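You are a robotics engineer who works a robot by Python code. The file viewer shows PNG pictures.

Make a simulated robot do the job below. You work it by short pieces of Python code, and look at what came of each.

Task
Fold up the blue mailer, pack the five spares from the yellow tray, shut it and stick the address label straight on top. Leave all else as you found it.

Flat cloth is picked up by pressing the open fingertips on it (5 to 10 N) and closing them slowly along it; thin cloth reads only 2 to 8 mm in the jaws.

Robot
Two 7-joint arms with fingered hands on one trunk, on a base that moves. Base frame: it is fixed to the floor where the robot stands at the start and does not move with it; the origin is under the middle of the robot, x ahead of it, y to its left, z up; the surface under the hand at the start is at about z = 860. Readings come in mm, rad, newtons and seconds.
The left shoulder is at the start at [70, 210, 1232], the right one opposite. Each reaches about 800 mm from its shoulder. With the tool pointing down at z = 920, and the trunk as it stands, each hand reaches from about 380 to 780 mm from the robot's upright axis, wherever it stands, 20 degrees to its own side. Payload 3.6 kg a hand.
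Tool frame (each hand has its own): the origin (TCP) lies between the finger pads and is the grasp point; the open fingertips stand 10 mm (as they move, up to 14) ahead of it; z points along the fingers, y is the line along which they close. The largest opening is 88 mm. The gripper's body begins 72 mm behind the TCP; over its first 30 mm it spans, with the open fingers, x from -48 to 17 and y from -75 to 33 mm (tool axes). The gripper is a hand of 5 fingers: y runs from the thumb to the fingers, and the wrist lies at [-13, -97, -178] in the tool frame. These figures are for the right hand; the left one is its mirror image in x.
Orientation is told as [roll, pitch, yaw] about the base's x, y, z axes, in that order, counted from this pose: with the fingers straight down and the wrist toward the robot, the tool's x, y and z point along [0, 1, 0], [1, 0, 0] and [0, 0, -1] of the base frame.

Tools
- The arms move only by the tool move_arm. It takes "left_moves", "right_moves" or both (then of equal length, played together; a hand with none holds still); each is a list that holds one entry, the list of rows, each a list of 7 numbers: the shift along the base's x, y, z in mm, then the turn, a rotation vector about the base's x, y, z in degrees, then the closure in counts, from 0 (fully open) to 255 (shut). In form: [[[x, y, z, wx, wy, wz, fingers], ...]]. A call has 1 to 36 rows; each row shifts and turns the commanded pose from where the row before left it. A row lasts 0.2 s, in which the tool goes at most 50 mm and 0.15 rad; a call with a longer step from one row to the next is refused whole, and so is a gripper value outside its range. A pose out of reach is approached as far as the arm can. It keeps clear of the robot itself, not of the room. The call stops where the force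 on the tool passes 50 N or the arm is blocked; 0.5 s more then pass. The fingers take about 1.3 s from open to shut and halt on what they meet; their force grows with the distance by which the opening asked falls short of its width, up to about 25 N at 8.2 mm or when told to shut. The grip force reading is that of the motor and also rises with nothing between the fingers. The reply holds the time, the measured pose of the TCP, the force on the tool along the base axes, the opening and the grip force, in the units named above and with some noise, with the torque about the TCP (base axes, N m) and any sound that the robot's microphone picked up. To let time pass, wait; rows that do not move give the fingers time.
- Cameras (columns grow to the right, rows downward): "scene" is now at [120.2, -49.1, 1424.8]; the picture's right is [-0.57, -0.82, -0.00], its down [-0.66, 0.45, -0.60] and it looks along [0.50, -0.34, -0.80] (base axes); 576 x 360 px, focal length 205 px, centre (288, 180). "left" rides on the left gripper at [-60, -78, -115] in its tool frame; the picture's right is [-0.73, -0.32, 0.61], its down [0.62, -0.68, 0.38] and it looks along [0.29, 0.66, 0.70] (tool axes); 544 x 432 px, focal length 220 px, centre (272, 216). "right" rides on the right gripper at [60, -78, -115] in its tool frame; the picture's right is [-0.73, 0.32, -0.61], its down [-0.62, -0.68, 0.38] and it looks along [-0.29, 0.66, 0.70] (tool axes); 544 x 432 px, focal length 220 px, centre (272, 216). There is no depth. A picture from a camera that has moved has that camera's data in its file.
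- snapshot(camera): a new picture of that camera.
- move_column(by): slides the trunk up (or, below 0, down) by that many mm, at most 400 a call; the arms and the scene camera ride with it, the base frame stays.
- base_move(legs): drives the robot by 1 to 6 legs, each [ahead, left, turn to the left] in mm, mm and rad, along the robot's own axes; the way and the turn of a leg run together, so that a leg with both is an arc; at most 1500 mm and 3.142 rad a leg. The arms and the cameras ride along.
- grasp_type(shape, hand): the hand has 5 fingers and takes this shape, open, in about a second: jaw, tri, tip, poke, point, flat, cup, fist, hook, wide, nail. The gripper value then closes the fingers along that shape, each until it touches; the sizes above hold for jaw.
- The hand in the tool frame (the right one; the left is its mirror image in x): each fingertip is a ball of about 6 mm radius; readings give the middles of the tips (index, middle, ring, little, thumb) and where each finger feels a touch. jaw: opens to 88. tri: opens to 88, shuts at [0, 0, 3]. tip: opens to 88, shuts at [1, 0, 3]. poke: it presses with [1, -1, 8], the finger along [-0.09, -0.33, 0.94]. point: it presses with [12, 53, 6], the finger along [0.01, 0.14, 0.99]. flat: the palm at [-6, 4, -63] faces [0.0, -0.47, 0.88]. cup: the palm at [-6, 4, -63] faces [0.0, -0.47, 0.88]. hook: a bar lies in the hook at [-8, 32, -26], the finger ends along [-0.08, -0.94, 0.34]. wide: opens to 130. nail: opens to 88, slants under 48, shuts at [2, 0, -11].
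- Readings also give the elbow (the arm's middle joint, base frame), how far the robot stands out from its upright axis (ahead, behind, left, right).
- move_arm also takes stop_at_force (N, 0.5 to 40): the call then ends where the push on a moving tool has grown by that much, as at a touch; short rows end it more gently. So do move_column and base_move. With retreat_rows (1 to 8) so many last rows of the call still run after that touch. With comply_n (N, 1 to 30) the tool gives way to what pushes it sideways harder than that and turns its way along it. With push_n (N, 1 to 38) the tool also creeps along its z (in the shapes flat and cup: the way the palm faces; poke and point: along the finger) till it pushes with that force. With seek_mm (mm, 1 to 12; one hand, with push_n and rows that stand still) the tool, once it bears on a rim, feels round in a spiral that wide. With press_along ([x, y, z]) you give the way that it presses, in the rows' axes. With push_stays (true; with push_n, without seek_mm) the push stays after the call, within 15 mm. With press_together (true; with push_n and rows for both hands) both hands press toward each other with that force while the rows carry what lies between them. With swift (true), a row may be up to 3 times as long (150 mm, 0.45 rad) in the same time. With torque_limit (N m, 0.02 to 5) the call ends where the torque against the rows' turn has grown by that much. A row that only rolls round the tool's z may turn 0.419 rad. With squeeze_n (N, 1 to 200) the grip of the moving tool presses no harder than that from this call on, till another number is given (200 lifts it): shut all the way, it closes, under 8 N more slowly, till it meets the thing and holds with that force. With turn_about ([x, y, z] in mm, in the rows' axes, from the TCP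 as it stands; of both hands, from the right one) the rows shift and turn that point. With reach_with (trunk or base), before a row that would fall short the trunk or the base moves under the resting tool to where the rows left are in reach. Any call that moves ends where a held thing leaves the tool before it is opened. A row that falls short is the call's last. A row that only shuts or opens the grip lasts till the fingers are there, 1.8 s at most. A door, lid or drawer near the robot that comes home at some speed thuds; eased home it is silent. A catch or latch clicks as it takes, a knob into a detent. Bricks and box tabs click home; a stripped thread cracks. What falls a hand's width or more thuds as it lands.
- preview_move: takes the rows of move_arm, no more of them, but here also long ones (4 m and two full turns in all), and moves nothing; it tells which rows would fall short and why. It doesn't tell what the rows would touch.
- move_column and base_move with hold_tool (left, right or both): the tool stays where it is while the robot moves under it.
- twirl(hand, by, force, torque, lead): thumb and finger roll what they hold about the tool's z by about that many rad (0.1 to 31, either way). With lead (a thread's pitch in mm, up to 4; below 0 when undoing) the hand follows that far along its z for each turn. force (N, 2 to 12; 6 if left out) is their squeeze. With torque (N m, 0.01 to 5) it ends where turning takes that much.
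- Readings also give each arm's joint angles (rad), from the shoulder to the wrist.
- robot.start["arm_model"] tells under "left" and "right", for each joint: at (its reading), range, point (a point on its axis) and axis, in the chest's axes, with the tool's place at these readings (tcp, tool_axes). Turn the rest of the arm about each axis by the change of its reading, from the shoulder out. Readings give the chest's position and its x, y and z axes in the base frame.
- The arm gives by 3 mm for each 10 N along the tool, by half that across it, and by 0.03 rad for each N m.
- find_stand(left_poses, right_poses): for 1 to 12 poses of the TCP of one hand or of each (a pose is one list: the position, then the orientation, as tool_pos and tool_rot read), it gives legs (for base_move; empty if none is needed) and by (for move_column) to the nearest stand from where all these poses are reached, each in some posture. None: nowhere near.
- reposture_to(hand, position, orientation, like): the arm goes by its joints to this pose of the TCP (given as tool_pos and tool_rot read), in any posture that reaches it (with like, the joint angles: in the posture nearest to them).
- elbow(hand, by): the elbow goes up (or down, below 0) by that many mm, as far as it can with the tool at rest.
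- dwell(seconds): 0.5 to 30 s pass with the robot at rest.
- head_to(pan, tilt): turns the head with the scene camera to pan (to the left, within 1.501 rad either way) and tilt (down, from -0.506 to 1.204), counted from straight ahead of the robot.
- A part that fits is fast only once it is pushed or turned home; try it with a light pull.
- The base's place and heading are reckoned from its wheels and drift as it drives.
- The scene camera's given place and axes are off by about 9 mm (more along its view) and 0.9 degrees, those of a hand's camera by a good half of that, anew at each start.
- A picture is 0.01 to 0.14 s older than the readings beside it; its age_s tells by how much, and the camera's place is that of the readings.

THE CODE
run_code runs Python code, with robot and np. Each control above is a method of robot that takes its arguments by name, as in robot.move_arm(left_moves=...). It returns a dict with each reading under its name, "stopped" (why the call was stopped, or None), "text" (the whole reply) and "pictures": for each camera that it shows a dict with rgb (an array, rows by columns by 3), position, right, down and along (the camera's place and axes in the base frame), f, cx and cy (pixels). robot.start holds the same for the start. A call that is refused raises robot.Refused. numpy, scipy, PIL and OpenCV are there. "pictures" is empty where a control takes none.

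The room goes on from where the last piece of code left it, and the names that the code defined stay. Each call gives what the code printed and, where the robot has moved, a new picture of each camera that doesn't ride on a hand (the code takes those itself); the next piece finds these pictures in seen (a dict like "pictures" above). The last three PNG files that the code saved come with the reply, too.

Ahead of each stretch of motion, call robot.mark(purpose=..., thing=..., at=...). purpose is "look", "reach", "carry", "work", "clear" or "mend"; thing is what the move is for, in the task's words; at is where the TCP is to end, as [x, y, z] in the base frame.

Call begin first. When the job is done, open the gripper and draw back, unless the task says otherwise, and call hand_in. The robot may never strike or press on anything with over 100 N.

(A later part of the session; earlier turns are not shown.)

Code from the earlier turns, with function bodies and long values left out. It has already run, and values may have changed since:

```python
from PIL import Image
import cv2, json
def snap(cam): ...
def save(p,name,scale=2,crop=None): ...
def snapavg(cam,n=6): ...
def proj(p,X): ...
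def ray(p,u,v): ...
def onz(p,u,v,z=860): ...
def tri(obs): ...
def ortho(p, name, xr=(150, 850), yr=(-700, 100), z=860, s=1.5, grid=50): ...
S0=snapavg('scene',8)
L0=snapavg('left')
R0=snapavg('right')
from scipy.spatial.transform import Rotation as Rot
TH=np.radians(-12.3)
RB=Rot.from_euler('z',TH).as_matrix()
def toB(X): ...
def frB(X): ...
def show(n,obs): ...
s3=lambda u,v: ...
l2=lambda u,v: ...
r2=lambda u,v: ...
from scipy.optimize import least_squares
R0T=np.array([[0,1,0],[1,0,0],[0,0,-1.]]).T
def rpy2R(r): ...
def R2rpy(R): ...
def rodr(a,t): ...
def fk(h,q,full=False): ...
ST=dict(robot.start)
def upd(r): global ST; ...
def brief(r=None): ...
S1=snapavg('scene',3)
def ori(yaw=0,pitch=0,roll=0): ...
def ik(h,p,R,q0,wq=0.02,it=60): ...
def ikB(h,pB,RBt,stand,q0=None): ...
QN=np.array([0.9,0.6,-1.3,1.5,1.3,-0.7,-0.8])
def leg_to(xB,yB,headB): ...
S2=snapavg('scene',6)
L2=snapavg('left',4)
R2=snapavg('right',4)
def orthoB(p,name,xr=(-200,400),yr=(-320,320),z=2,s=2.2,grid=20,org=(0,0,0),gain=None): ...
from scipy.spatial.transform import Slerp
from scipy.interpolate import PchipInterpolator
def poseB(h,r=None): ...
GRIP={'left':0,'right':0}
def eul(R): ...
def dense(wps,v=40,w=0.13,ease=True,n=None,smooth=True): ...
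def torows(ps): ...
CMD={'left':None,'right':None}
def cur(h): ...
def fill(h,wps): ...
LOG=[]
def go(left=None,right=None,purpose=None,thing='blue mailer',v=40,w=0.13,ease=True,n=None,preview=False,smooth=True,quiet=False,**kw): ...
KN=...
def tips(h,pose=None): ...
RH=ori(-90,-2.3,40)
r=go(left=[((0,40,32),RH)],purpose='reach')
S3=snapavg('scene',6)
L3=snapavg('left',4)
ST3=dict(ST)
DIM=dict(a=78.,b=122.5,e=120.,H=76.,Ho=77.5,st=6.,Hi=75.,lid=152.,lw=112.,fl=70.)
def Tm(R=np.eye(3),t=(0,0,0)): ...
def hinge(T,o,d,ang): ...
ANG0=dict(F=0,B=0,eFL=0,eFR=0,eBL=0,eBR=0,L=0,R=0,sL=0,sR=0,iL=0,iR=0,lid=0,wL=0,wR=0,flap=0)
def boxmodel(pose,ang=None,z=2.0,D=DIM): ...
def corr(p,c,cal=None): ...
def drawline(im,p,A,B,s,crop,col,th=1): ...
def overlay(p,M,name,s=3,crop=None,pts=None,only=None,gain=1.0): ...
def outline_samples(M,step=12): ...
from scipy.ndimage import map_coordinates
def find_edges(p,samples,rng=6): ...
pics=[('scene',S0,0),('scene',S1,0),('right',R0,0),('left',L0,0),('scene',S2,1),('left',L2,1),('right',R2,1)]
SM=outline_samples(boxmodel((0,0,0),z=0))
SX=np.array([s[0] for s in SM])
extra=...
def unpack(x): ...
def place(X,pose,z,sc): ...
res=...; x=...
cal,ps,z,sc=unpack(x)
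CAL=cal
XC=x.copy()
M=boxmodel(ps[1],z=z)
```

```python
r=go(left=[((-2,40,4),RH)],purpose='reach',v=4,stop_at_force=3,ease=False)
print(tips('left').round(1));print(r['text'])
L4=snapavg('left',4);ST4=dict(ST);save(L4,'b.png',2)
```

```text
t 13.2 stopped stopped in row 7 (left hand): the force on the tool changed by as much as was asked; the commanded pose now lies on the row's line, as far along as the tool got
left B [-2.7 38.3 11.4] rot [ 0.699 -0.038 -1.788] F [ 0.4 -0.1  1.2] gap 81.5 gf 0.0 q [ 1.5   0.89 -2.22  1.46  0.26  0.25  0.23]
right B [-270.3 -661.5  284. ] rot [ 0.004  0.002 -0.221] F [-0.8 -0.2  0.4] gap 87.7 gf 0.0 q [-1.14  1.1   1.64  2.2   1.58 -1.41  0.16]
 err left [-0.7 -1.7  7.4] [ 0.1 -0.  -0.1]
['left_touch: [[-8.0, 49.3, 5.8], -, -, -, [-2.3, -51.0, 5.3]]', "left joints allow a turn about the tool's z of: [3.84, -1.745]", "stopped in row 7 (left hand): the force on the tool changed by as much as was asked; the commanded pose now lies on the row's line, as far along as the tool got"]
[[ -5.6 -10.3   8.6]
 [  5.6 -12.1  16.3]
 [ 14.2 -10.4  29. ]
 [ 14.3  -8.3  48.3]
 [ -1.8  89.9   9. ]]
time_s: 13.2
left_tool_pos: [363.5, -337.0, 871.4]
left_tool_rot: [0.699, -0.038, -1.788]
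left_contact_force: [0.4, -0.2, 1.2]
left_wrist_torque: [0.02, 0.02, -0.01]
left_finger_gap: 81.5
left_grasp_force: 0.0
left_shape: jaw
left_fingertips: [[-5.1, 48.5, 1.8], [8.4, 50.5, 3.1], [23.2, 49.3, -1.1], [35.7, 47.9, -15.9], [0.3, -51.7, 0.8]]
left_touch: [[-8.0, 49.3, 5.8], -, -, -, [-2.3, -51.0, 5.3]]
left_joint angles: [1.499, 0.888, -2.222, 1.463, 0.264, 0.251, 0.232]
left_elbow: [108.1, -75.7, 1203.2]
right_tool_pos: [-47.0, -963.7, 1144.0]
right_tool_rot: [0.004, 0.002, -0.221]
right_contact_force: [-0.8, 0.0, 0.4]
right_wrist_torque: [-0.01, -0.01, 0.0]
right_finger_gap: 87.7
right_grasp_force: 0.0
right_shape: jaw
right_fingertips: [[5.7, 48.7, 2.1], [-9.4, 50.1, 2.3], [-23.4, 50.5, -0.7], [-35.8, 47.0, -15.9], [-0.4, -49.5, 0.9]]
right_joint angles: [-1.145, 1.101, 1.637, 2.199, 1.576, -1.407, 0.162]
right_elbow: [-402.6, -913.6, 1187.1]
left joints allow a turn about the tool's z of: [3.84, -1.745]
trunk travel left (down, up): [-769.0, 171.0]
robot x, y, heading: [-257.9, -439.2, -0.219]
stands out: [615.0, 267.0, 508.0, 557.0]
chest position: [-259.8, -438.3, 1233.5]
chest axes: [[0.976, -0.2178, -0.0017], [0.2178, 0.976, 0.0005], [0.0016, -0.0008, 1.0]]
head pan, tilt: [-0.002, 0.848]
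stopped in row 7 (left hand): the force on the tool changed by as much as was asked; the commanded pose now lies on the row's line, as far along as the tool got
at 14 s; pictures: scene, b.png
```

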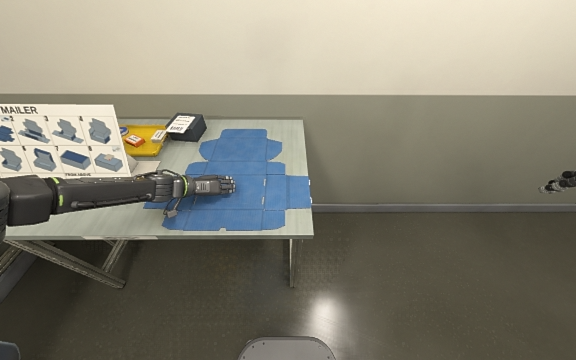

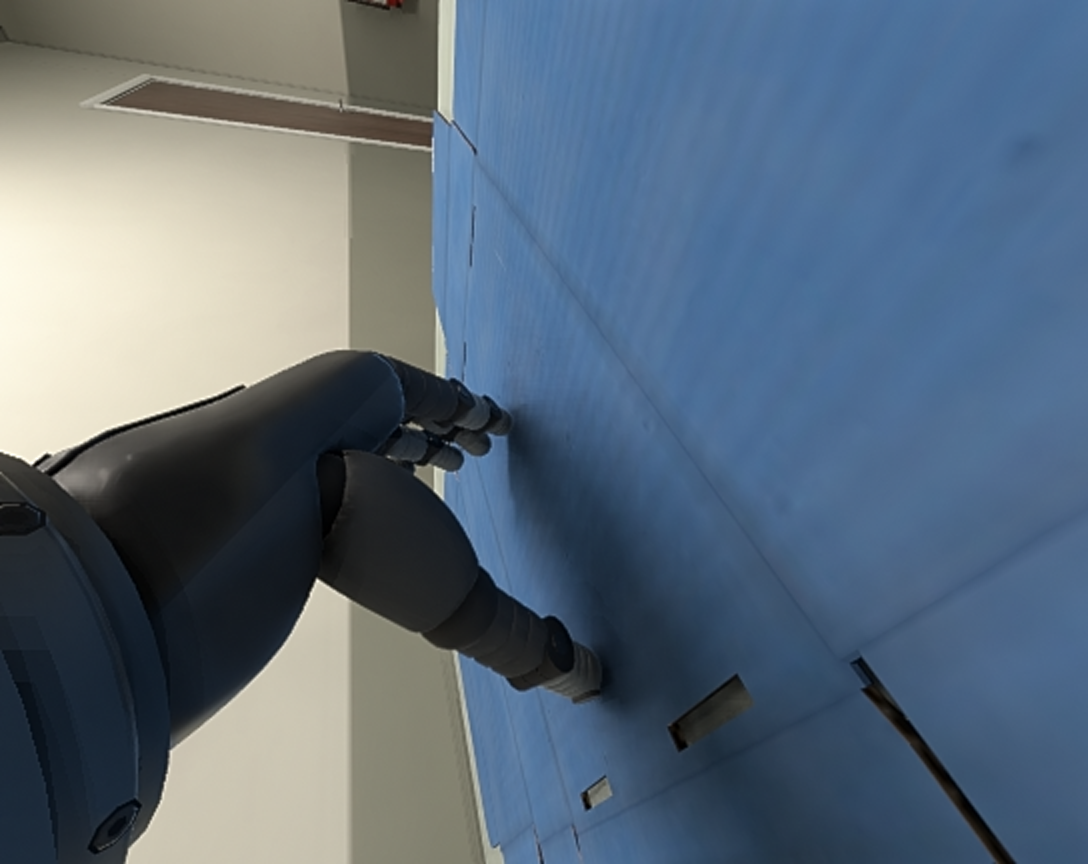

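```python
extra+=[('left',L4,1,(-57,114,0),(737/2,674/2)),('left',L4,1,(-57,119.5,0),(753/2,704/2)),('left',L4,1,(-25,114,0),(667/2,727/2)),('left',L4,1,(-25,119.5,0),(679/2,752/2)),('left',L4,1,(25,114,0),(606/2,775/2)),('left',L4,1,(57,119.5,0),(585/2,811/2)),('left',L4,1,(-78,-120,0),(476/2,153/2))]
tipobs=[('left',L3,tips('left',poseB('left',ST3))[0],(503/2,423/2))]
def res2(x): return np.r_[res(x),(x[24]-3.8)/0.3]
x=least_squares(res2,XC,loss='soft_l1').x
print([(len(o),round(float(np.sqrt(np.mean(o**2))),2)) for o in res(x,True) if len(o)])
cal,ps,z,sc=unpack(x);print({k:v.round(2) for k,v in cal.items()},np.round(ps,1),z,sc)
CAL=cal;XC=x.copy();SC=sc;ZT=3.8
_bm=boxmodel
def boxmodel(pose,ang=None,z=None):
    z=ZT if z is None else z
    M=_bm((0,0,0),ang,0);Rz=Rot.from_euler('z',pose[2],degrees=True).as_matrix();t=np.array([pose[0],pose[1],z]);out={}
    for k,(T,P) in M.items(): out[k]=(Tm(Rz@T[:3,:3],Rz@(T[:3,3]*SC)+t),(P*SC)@Rz.T+t)
    return out
def onB(p,u,v,z): return toB(onz(p,u,v,860+z))
def look(c,n=4): return corr(snapavg(c,n),c)
Sc=corr(S3,'scene');Lc=corr(L2,'left')
print('table FR',onB(Sc,130+1286/7,110+874/7,2).round(1),onB(Lc,150+968/3,180+668/3,2).round(1),'BR',onB(Sc,130+1212/7,110+67/7,2).round(1),onB(Lc,560/2,297/2,2).round(1),'front',onB(Sc,130+300/7,110+877/7,2).round(1))
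BOX=list(ps[1]);M=boxmodel(BOX)
overlay(corr(L4,'left'),M,'a.png',2,pts=tips('left'));overlay(Sc,M,'c.png',7,(130,110,330,250));
```

```text
[(125, 0.27), (81, 0.34), (87, 0.4), (37, 0.78), (124, 0.29), (60, 0.39), (15, 1.24), (32, 0.74)]
{'scene': array([ 0.76, -5.05,  5.18, -0.2 ,  0.08, -0.48]), 'left': array([ 4.95, -5.07, -9.3 , -0.25,  0.8 , -0.14]), 'right': array([-1.35,  6.73,  2.5 ,  0.25, -0.15, -0.19])} [[-2.6 -4.4  0.3]
 [-2.9  0.1  0.2]] 3.8284039126628584 0.983760893194589
table FR [-165.8 -276.4    2. ] [-165.3 -275.3    2. ] BR [ 451.3 -275.4    2. ] [ 449. -271.    2.] front [-168.   143.5    2. ]
at 14 s; pictures: a.png, c.png
```

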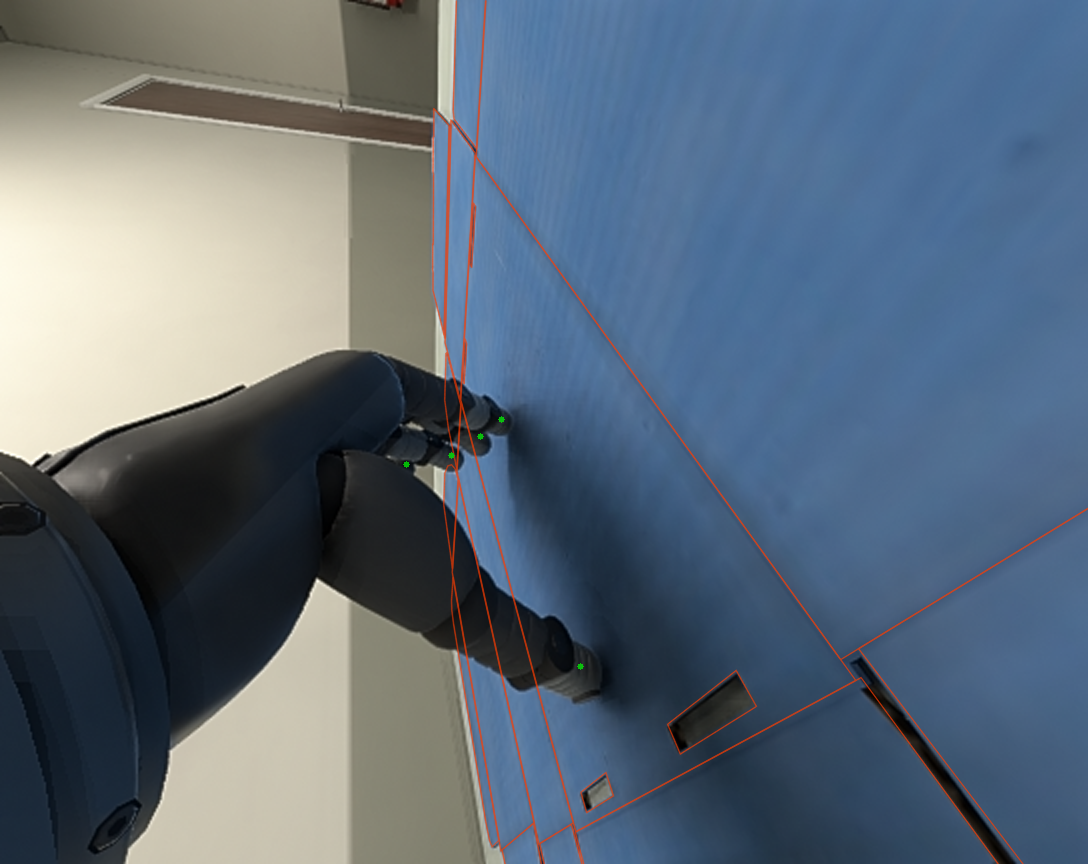

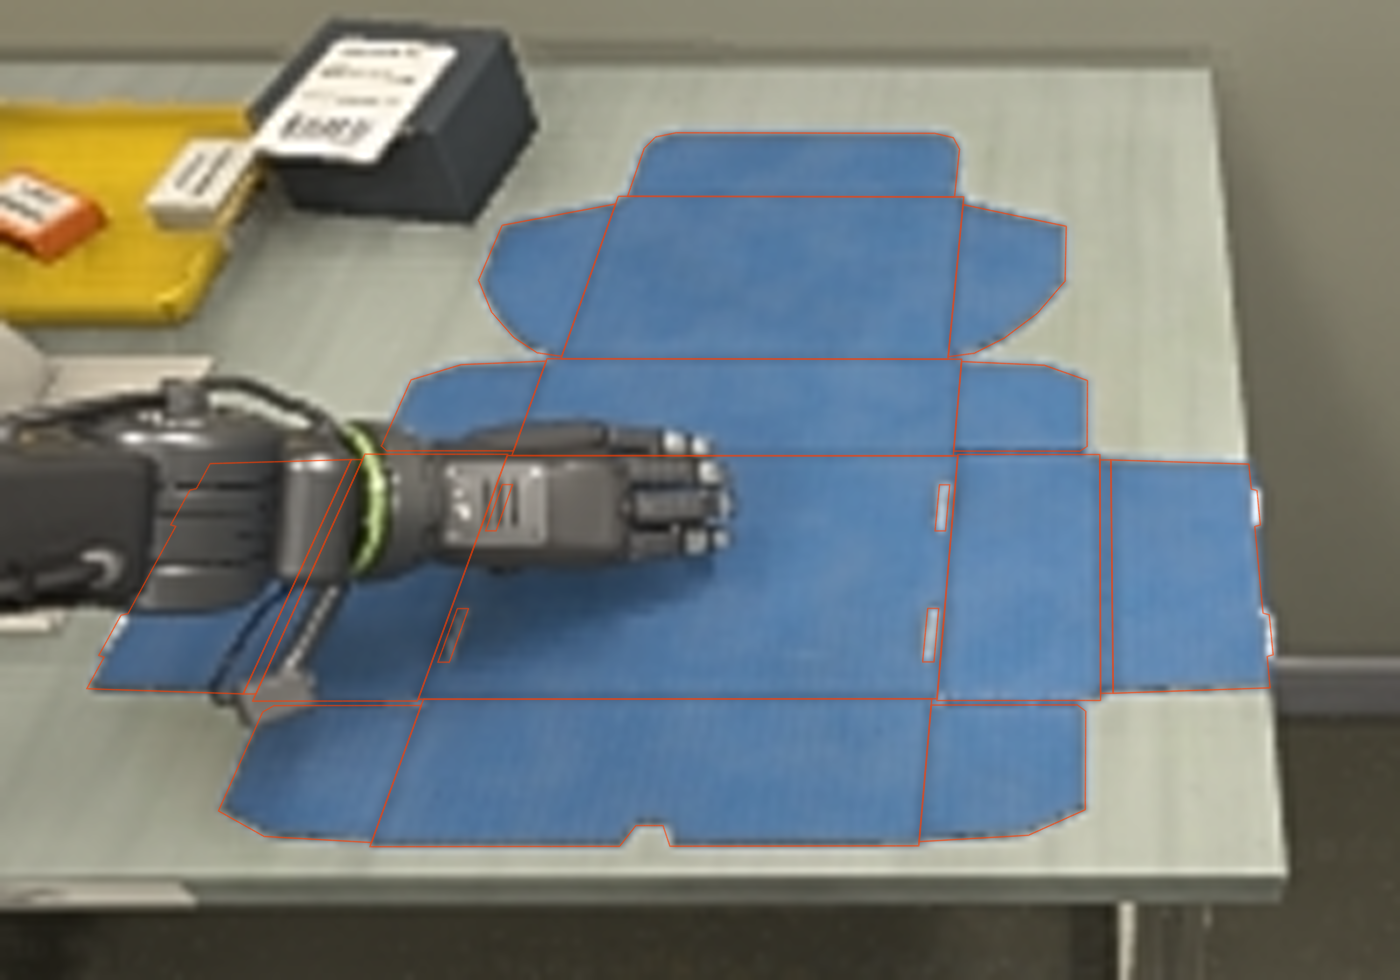

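```python
p,R=poseB('left')
r=go(left=[(p+[-109,-188,0],R)],purpose='carry',v=20,push_n=5,press_along=[0,0,-1],push_stays=True)
print(tips('left').round(1))
S5=look('scene');L5=look('left')
BOX=[-112,-188,0.2];M=boxmodel(BOX)
overlay(L5,M,'a.png',2);overlay(S5,M,'c.png',6,(150,110,400,300));
```

```text
t 16.8 stopped None
left B [-109.7 -148.5   12.2] rot [ 0.703 -0.043 -1.788] F [1.6 1.7 4.3] gap 77.0 gf 0.0 q [ 1.16  0.77 -1.84  1.97  0.14 -0.47  0.22]
right B [-270.7 -661.9  284.1] rot [ 0.004  0.002 -0.221] F [ 0.1  0.4 -0.8] gap 87.7 gf 0.1 q [-1.14  1.1   1.64  2.2   1.58 -1.41  0.16]
 err left [2.  1.2 0.8] [-0.3 -0.2  0. ]
['left_still pressing with: 5', 'left_touch: [[-7.5, 42.7, 8.3], -, -, -, [-4.7, -51.7, 6.3]]', "left joints allow a turn about the tool's z of: [0.698, -2.618]"]
[[-110.4 -189.7    7.4]
 [-101.4 -198.8   17.4]
 [ -92.8 -197.1   30.1]
 [ -92.8 -194.9   49.4]
 [-109.7 -101.6    8.9]]
at 18 s; pictures: scene, a.png, c.png
```

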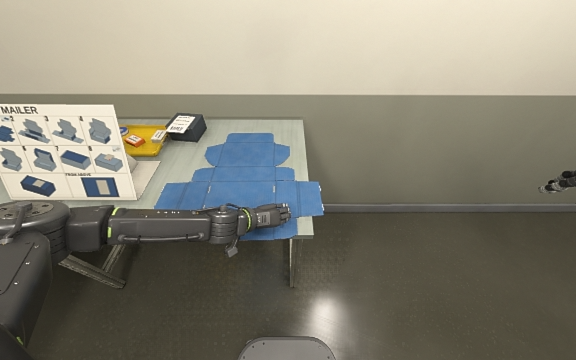

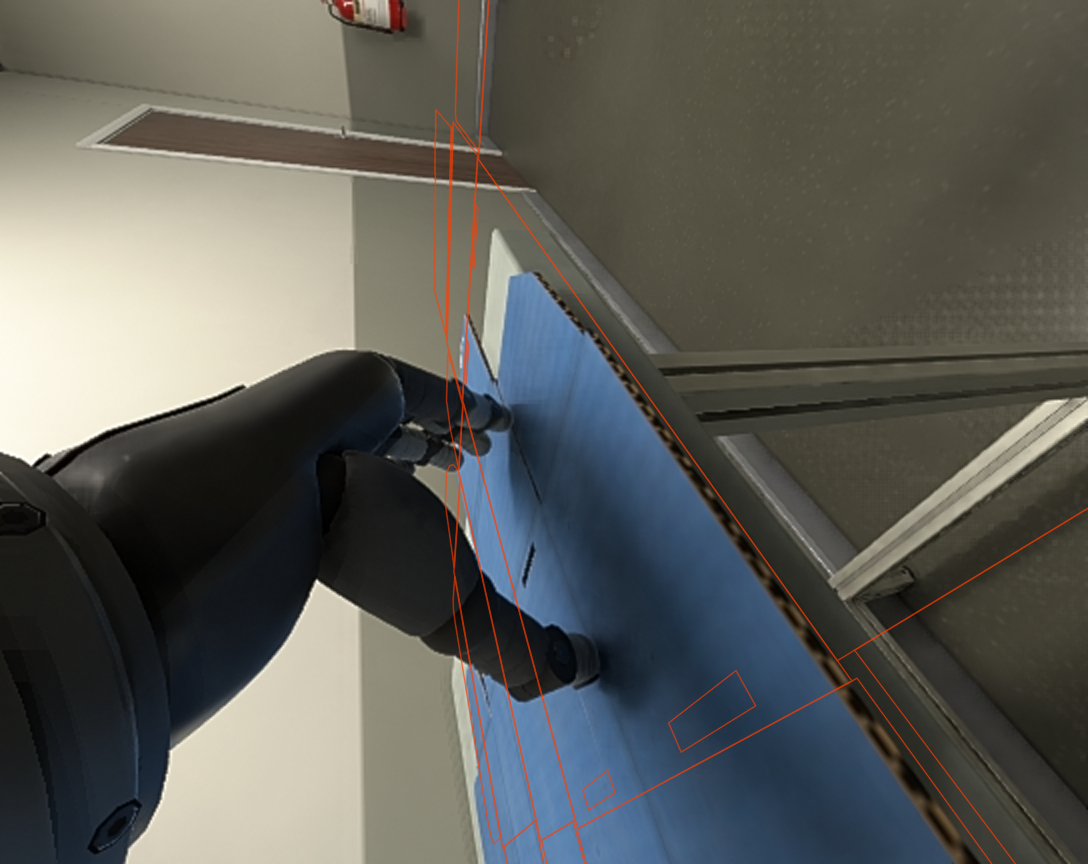

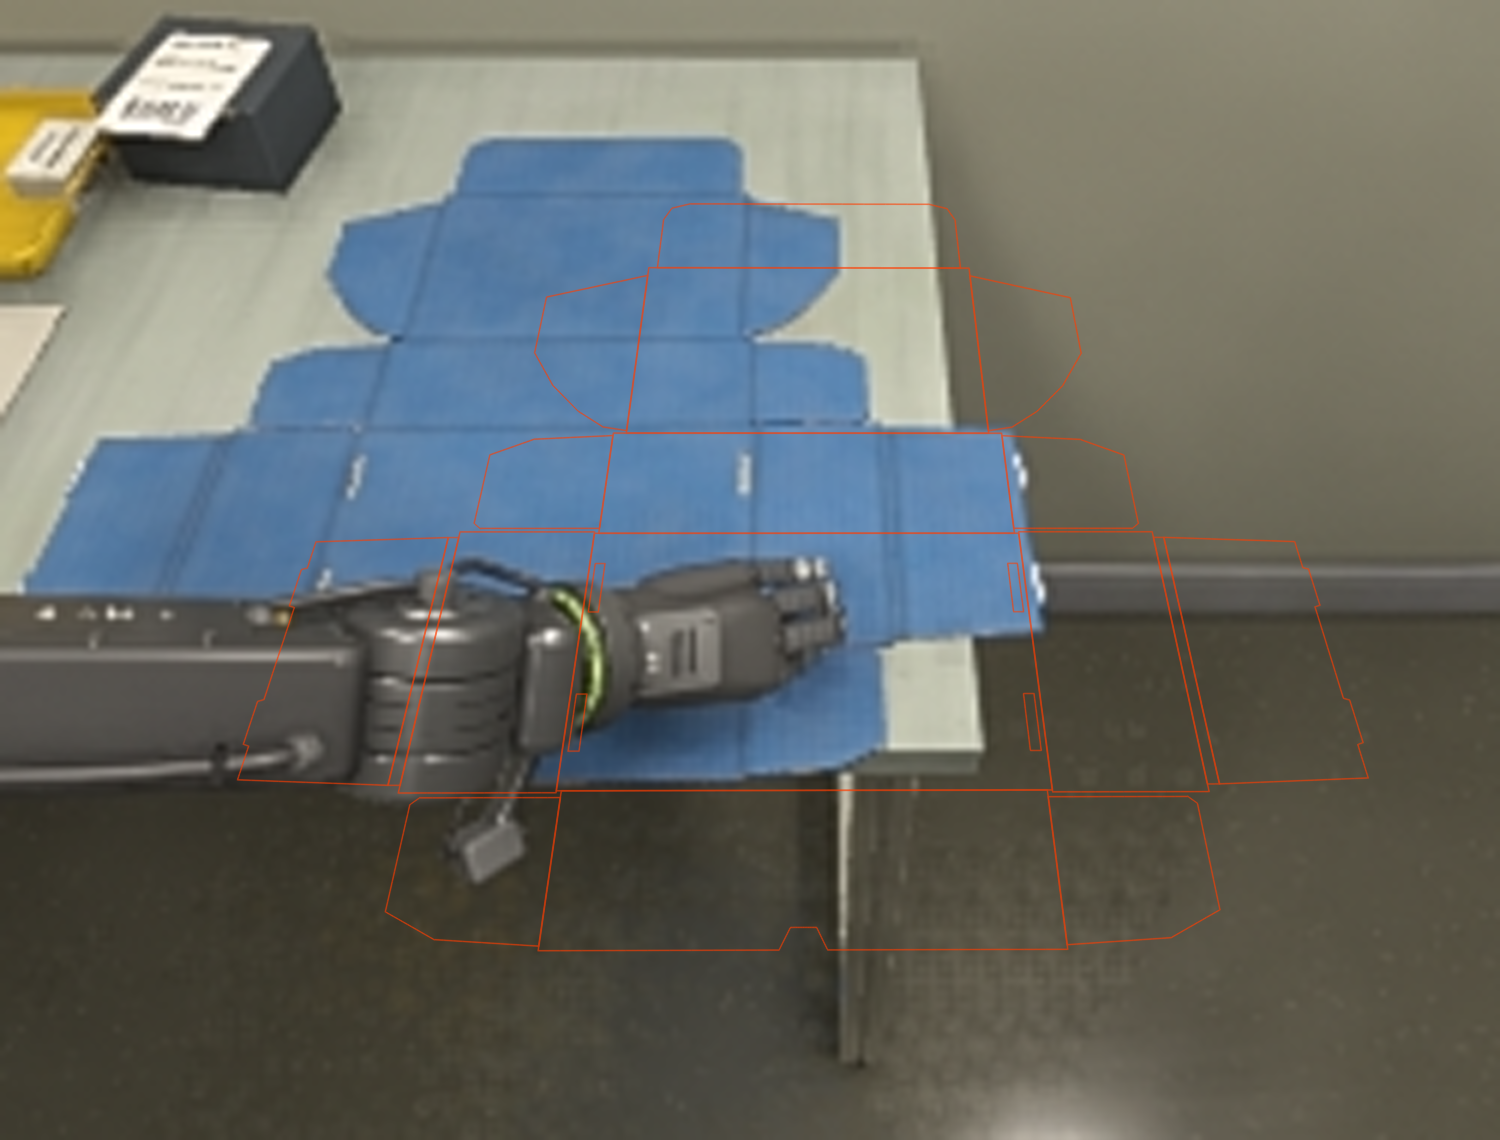

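```python
def fitflat(pics,pose,keys=None):
    pose=np.array(pose,float)
    for rng in(10,5,2):
        Rz=Rot.from_euler('z',pose[2],degrees=True).as_matrix()
        E=[find_edges(p,[(place(a,pose,ZT,SC),Rz@b,Rz@t) for a,b,t in SM],rng) for p in pics]
        f=lambda q:np.concatenate([((proj(p,frB(place(SX[[a[0] for a in e]],q,ZT,SC)))-np.array([a[1] for a in e]))*np.array([a[2] for a in e])).sum(1) for p,e in zip(pics,E) if e])
        pose=least_squares(f,pose,loss='soft_l1',f_scale=0.5).x
    print('fit',pose.round(1),len(f(pose)),np.std(f(pose)).round(2));return list(pose)
BOX=fitflat([S5],[-30,-42,0]);M=boxmodel(BOX)
overlay(L5,M,'a.png',2);overlay(S5,M,'c.png',6,(150,110,400,300));
def stand():
    c=toB(ST['chest position']);return (c[0],c[1],np.degrees(ST['robot x, y, heading'][2]-TH),c[2]+860)
for yaw in(30,45,60):
  for pt in(-60,-70,-80):
    print(yaw,pt,[ (round(e),round(mg,2),q.round(2).tolist()) for q,e,er,mg in [ikB('right',p,ori(yaw,pt),stand(),QN) for p in [(-80,-302,6),(-160,-445,6)]]])
```

```text
fit [-33.8 -37.    1. ] 78 0.17
30 -60 [(0, np.float64(0.86), [0.22, 0.71, -0.95, 1.62, 1.11, 0.54, -0.45]), (0, np.float64(0.57), [-0.05, 1.09, -0.86, 1.7, 0.93, 0.82, -0.11])]
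30 -70 [(0, np.float64(0.63), [0.21, 0.63, -0.95, 1.46, 0.85, 0.76, -0.24]), (0, np.float64(0.32), [-0.27, 0.08, 0.4, 1.54, 2.25, -1.07, -2.04])]
30 -80 [(0, np.float64(0.27), [-0.03, -0.12, 0.18, 1.26, 2.33, -1.05, -2.4]), (0, np.float64(0.17), [-0.21, 0.1, 0.36, 1.37, 2.46, -1.23, -2.22])]
45 -60 [(0, np.float64(0.51), [-0.03, 0.13, 0.01, 1.49, 1.97, -0.84, -1.83]), (0, np.float64(0.32), [-0.25, 0.36, 0.24, 1.53, 2.22, -1.07, -1.85])]
45 -70 [(0, np.float64(0.38), [0.01, 0.06, 0.07, 1.33, 2.16, -1.01, -2.06]), (0, np.float64(0.19), [-0.2, 0.34, 0.21, 1.38, 2.42, -1.2, -2.04])]
45 -80 [(0, np.float64(0.21), [0.08, 0.05, 0.06, 1.12, 2.37, -1.19, -2.26]), (0, np.float64(0.04), [-0.12, 0.35, 0.12, 1.2, 2.63, -1.35, -2.2])]
60 -60 [(0, np.float64(0.36), [0.14, 0.29, -0.14, 1.29, 2.13, -1.04, -1.84]), (0, np.float64(0.17), [-0.09, 0.61, -0.03, 1.33, 2.46, -1.23, -1.95])]
60 -70 [(0, np.float64(0.22), [0.18, 0.26, -0.15, 1.11, 2.34, -1.18, -2.05]), (0, np.float64(0.02), [-0.03, 0.58, -0.12, 1.16, 2.65, -1.37, -2.09])]
60 -80 [(0, np.float64(0.04), [0.27, 0.24, -0.23, 0.88, 2.57, -1.35, -2.23]), (27, np.float64(0.0), [0.07, 0.58, -0.27, 0.98, 2.84, -1.39, -2.24])]
at 18 s; pictures: a.png, c.png
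```

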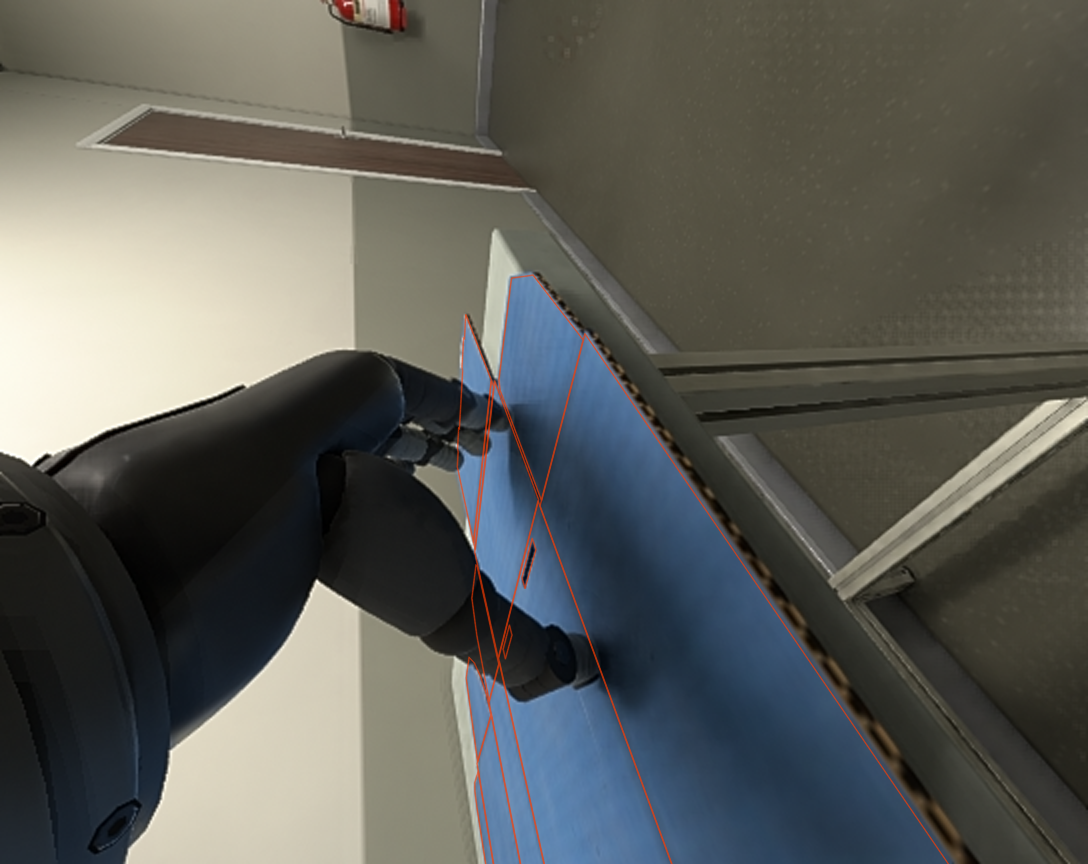

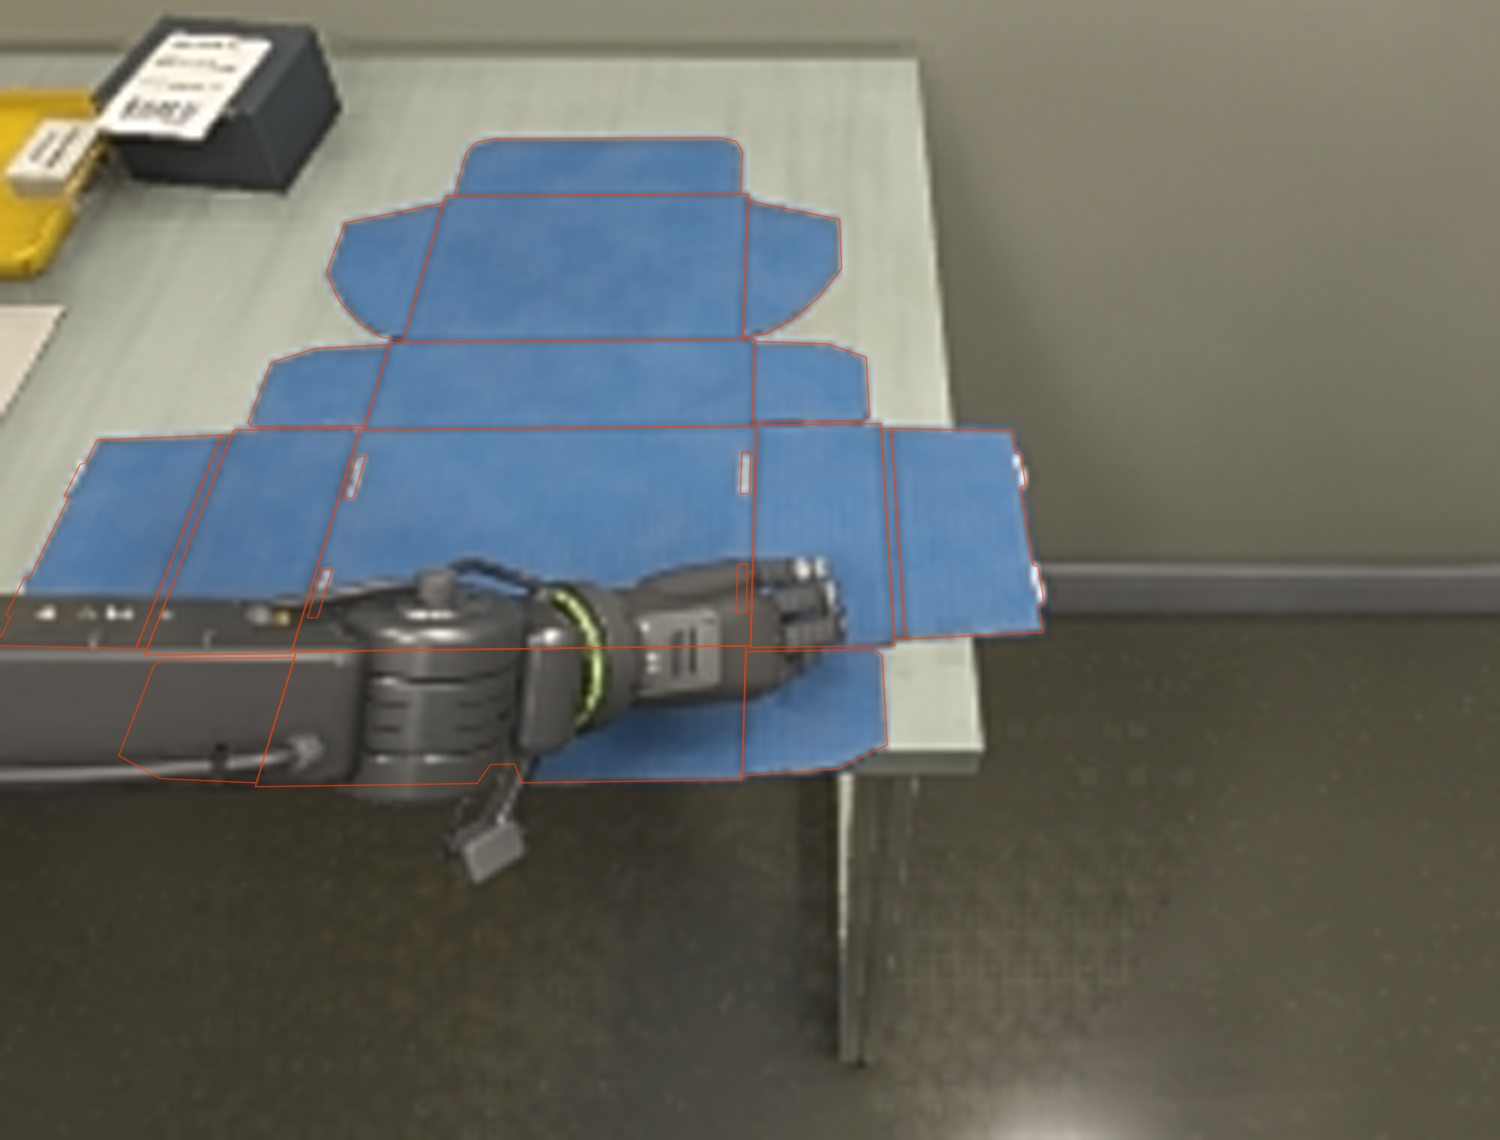

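```python
def fkB(h,q):
    p,R,P,AX=fk(h,q,True);C=np.array(ST['chest axes']).T;c=np.array(ST['chest position'])
    return toB(C@p+c),RB.T@C@R,toB(P@C.T+c)
RP=ori(40,-65)
pre=np.array([-135,-385,15.])
q,e,er,mg=ikB('right',pre,RP,stand(),[-0.1,0.3,0.0,1.5,2.1,-0.9,-1.8]);print(q.round(2),e,mg)
q0=np.array(ST['right_joint angles'])
for t in np.linspace(0,1,9):
    p,R,P=fkB('right',q0+(q-q0)*t);print(p.round(0),eul(R),'elbow',P[3].round(0),'wrist',P[5].round(0))
QPRE=q
```

```text
[-0.21  0.15  0.23  1.59  2.12 -0.99 -1.89] 2.604892696897332e-13 0.40559617143559556
[-271. -660.  288.] [-0.2 -0.  -0. ] elbow [-627. -689.  330.] wrist [-368. -672.  466.]
[-285. -678.  248.] [ 5.6 -1.8  4.2] elbow [-647. -674.  296.] wrist [-385. -713.  421.]
[-293. -682.  202.] [11.1 -6.8  8.4] elbow [-659. -654.  259.] wrist [-400. -742.  363.]
[-291. -672.  152.] [ 15.9 -14.3  11.5] elbow [-662. -629.  219.] wrist [-409. -755.  295.]
[-278. -646.  103.] [ 19.9 -23.7  13.2] elbow [-657. -601.  180.] wrist [-408. -749.  220.]
[-253. -603.   60.] [ 23.4 -34.1  13.4] elbow [-642. -568.  144.] wrist [-393. -722.  147.]
[-219. -545.   28.] [ 26.9 -44.8  11.9] elbow [-620. -533.  113.] wrist [-366. -674.   81.]
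[-178. -471.   11.] [ 31.6 -55.3   8.1] elbow [-591. -495.   88.] wrist [-327. -607.   31.]
[-136. -385.   14.] [ 39.8 -65.    0.2] elbow [-557. -454.   73.] wrist [-282. -525.    2.]
at 18 s; pictures: none, as the robot has not moved
```

```python
def repost(h,p,R,like,purpose='reach',thing='blue mailer'):
    robot.mark(purpose=purpose,thing=thing,at=[float(x) for x in frB(p)])
    r=upd(robot.reposture_to(hand=h,position=[float(x) for x in frB(p)],orientation=[float(x) for x in R2rpy(RB@R)],like=[float(x) for x in like]));brief(r);return r
r=repost('right',pre,RP,QPRE)
S6=look('scene');R6r=snapavg('right',4);R6=corr(R6r,'right')
overlay(R6,M,'a.png',2,pts=tips('right'));overlay(S6,M,'c.png',5,(150,110,460,330),pts=tips('right'));
```

```text
t 21.0 stopped None
left B [-110.7 -149.2   10.9] rot [ 0.705 -0.038 -1.788] F [-0.7  0.   4.4] gap 77.9 gf 0.1 q [ 1.16  0.77 -1.84  1.97  0.14 -0.48  0.21]
right B [-135.1 -385.6   14.6] rot [ 0.005 -1.132  0.483] F [-0.6 -0.1 -0.3] gap 87.9 gf 0.1 q [-0.22  0.17  0.22  1.61  2.13 -0.97 -1.89]
at 22 s; pictures: scene, a.png, c.png
```

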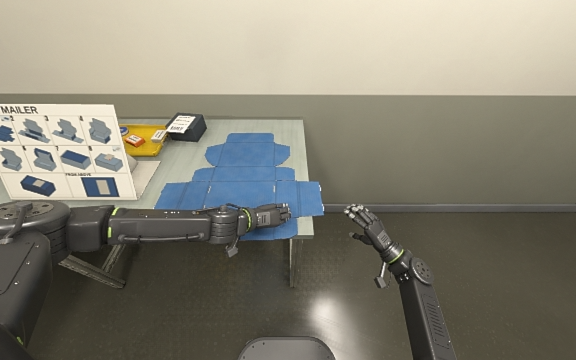

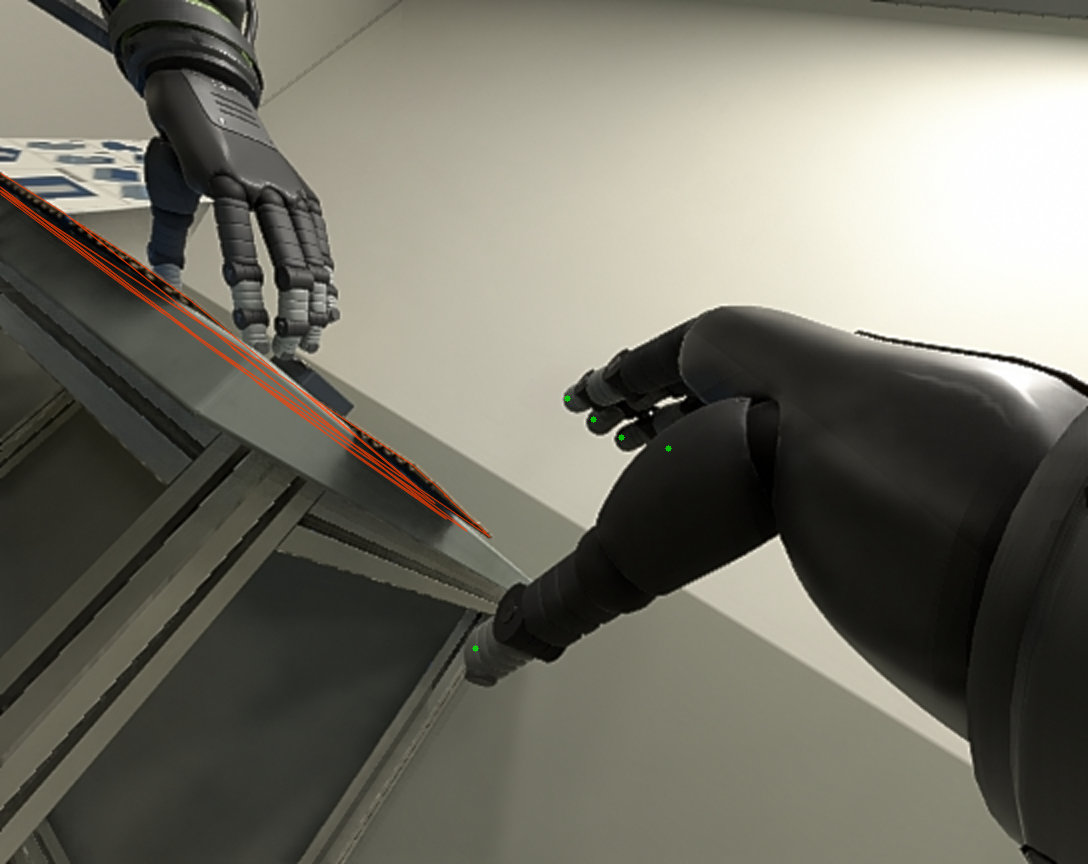

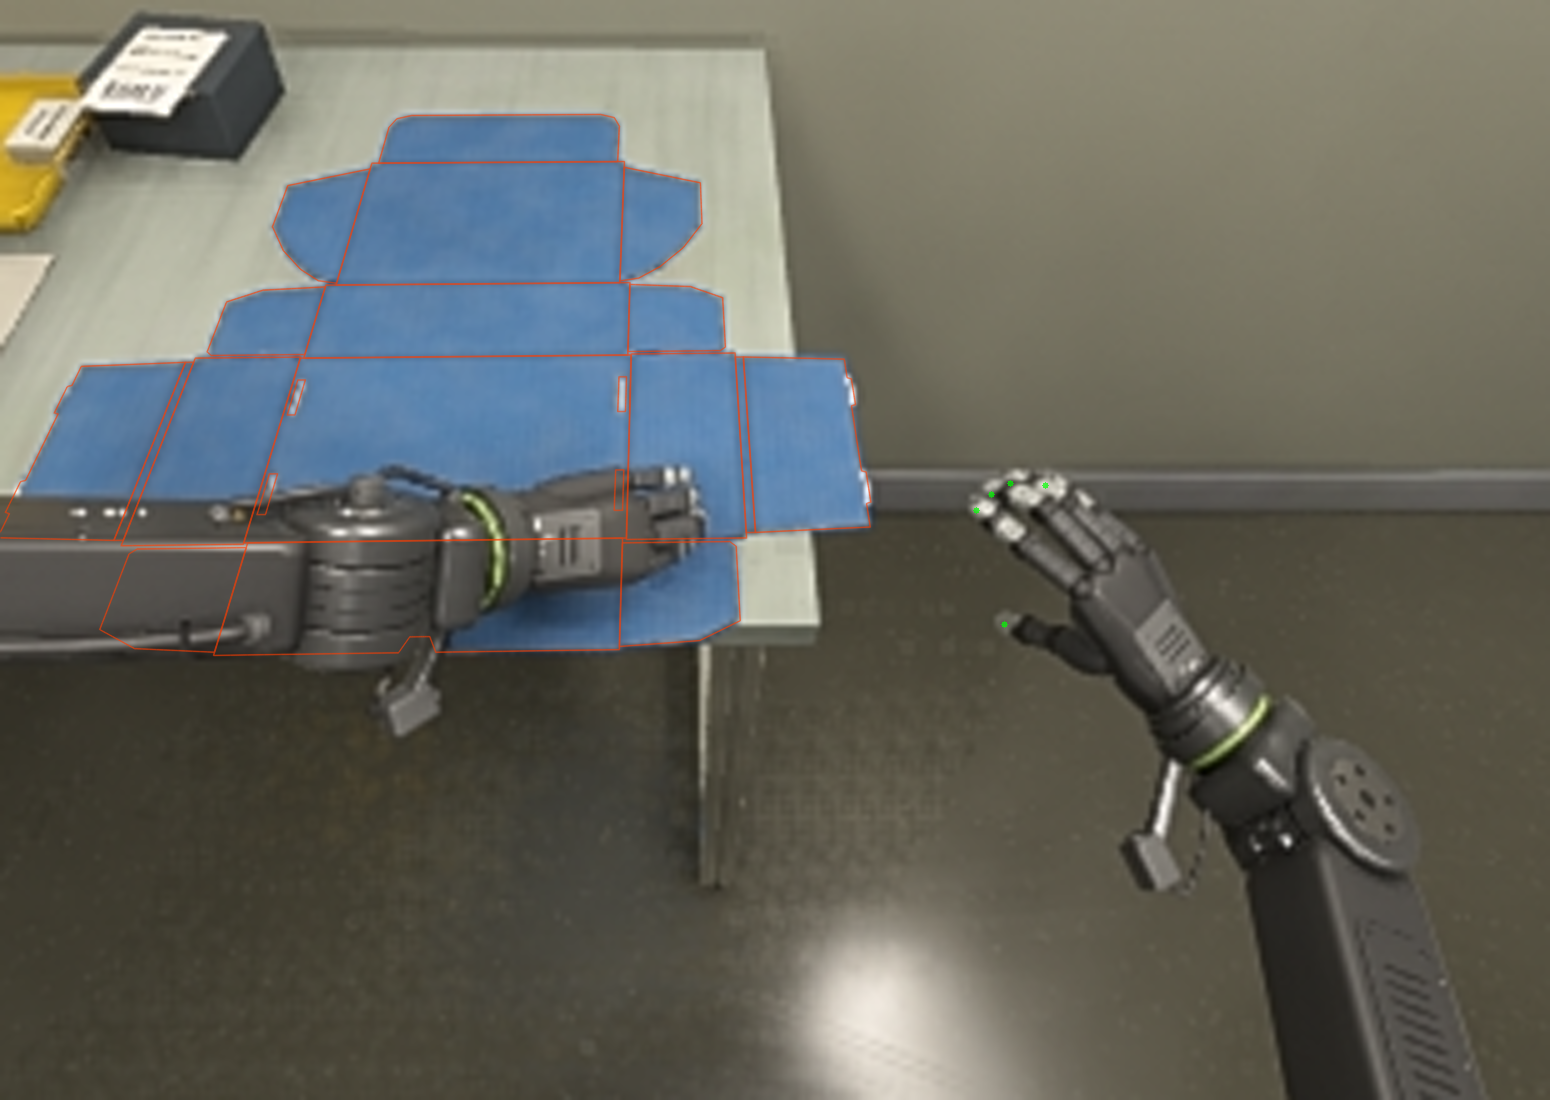

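```python
r=go(right=[((-72,-298,6),RP,140)],purpose='reach',v=30,quiet=True)
r=go(right=[(None,None,255)],n=4,ease=False,squeeze_n=10)
print(tips('right').round(1))
S6=look('scene');R6=look('right');L6=look('left')
overlay(R6,M,'a.png',2,pts=tips('right'));overlay(S6,M,'c.png',5,(150,110,460,330),pts=tips('right'));overlay(L6,M,'b.png',2)
```

```text
t 26.8 stopped None
left B [-110.6 -149.2   10.8] rot [ 0.705 -0.038 -1.788] F [-1.2  0.8  4.7] gap 75.6 gf 0.0 q [ 1.17  0.77 -1.84  1.97  0.14 -0.48  0.21]
right B [ -71.  -299.     8.1] rot [-0.007 -1.139  0.485] F [-0.8 -2.3 -0.2] gap 7.2 gf 10.1 q [-0.04  0.12 -0.04  1.46  2.17 -0.77 -2.04]
 err right [-0.2 -0.6  0. ] [ 0.  -0.1  0.1]
['left_mean force: [-0.53, -0.02, 4.33]', 'left_still pressing with: 5', 'left_touch: [-, -, -, -, [-2.3, -52.0, 6.2]]', 'right_mean force: [-0.21, -0.14, -0.01]', 'right_touch: [[4.7, 3.1, 4.0], [-9.5, 4.2, 5.0], [-23.4, 3.9, 1.9], -, [0.9, -2.0, -1.1]]', "right joints allow a turn about the tool's z of: [2.094, -5.061]"]
[[ -70.6 -290.7   13.5]
 [ -61.  -301.8   13.9]
 [ -53.7 -314.1   15.2]
 [ -53.4 -331.3   16.8]
 [ -73.1 -299.4    2.1]]
at 28 s; pictures: scene, a.png, c.png, b.png
```

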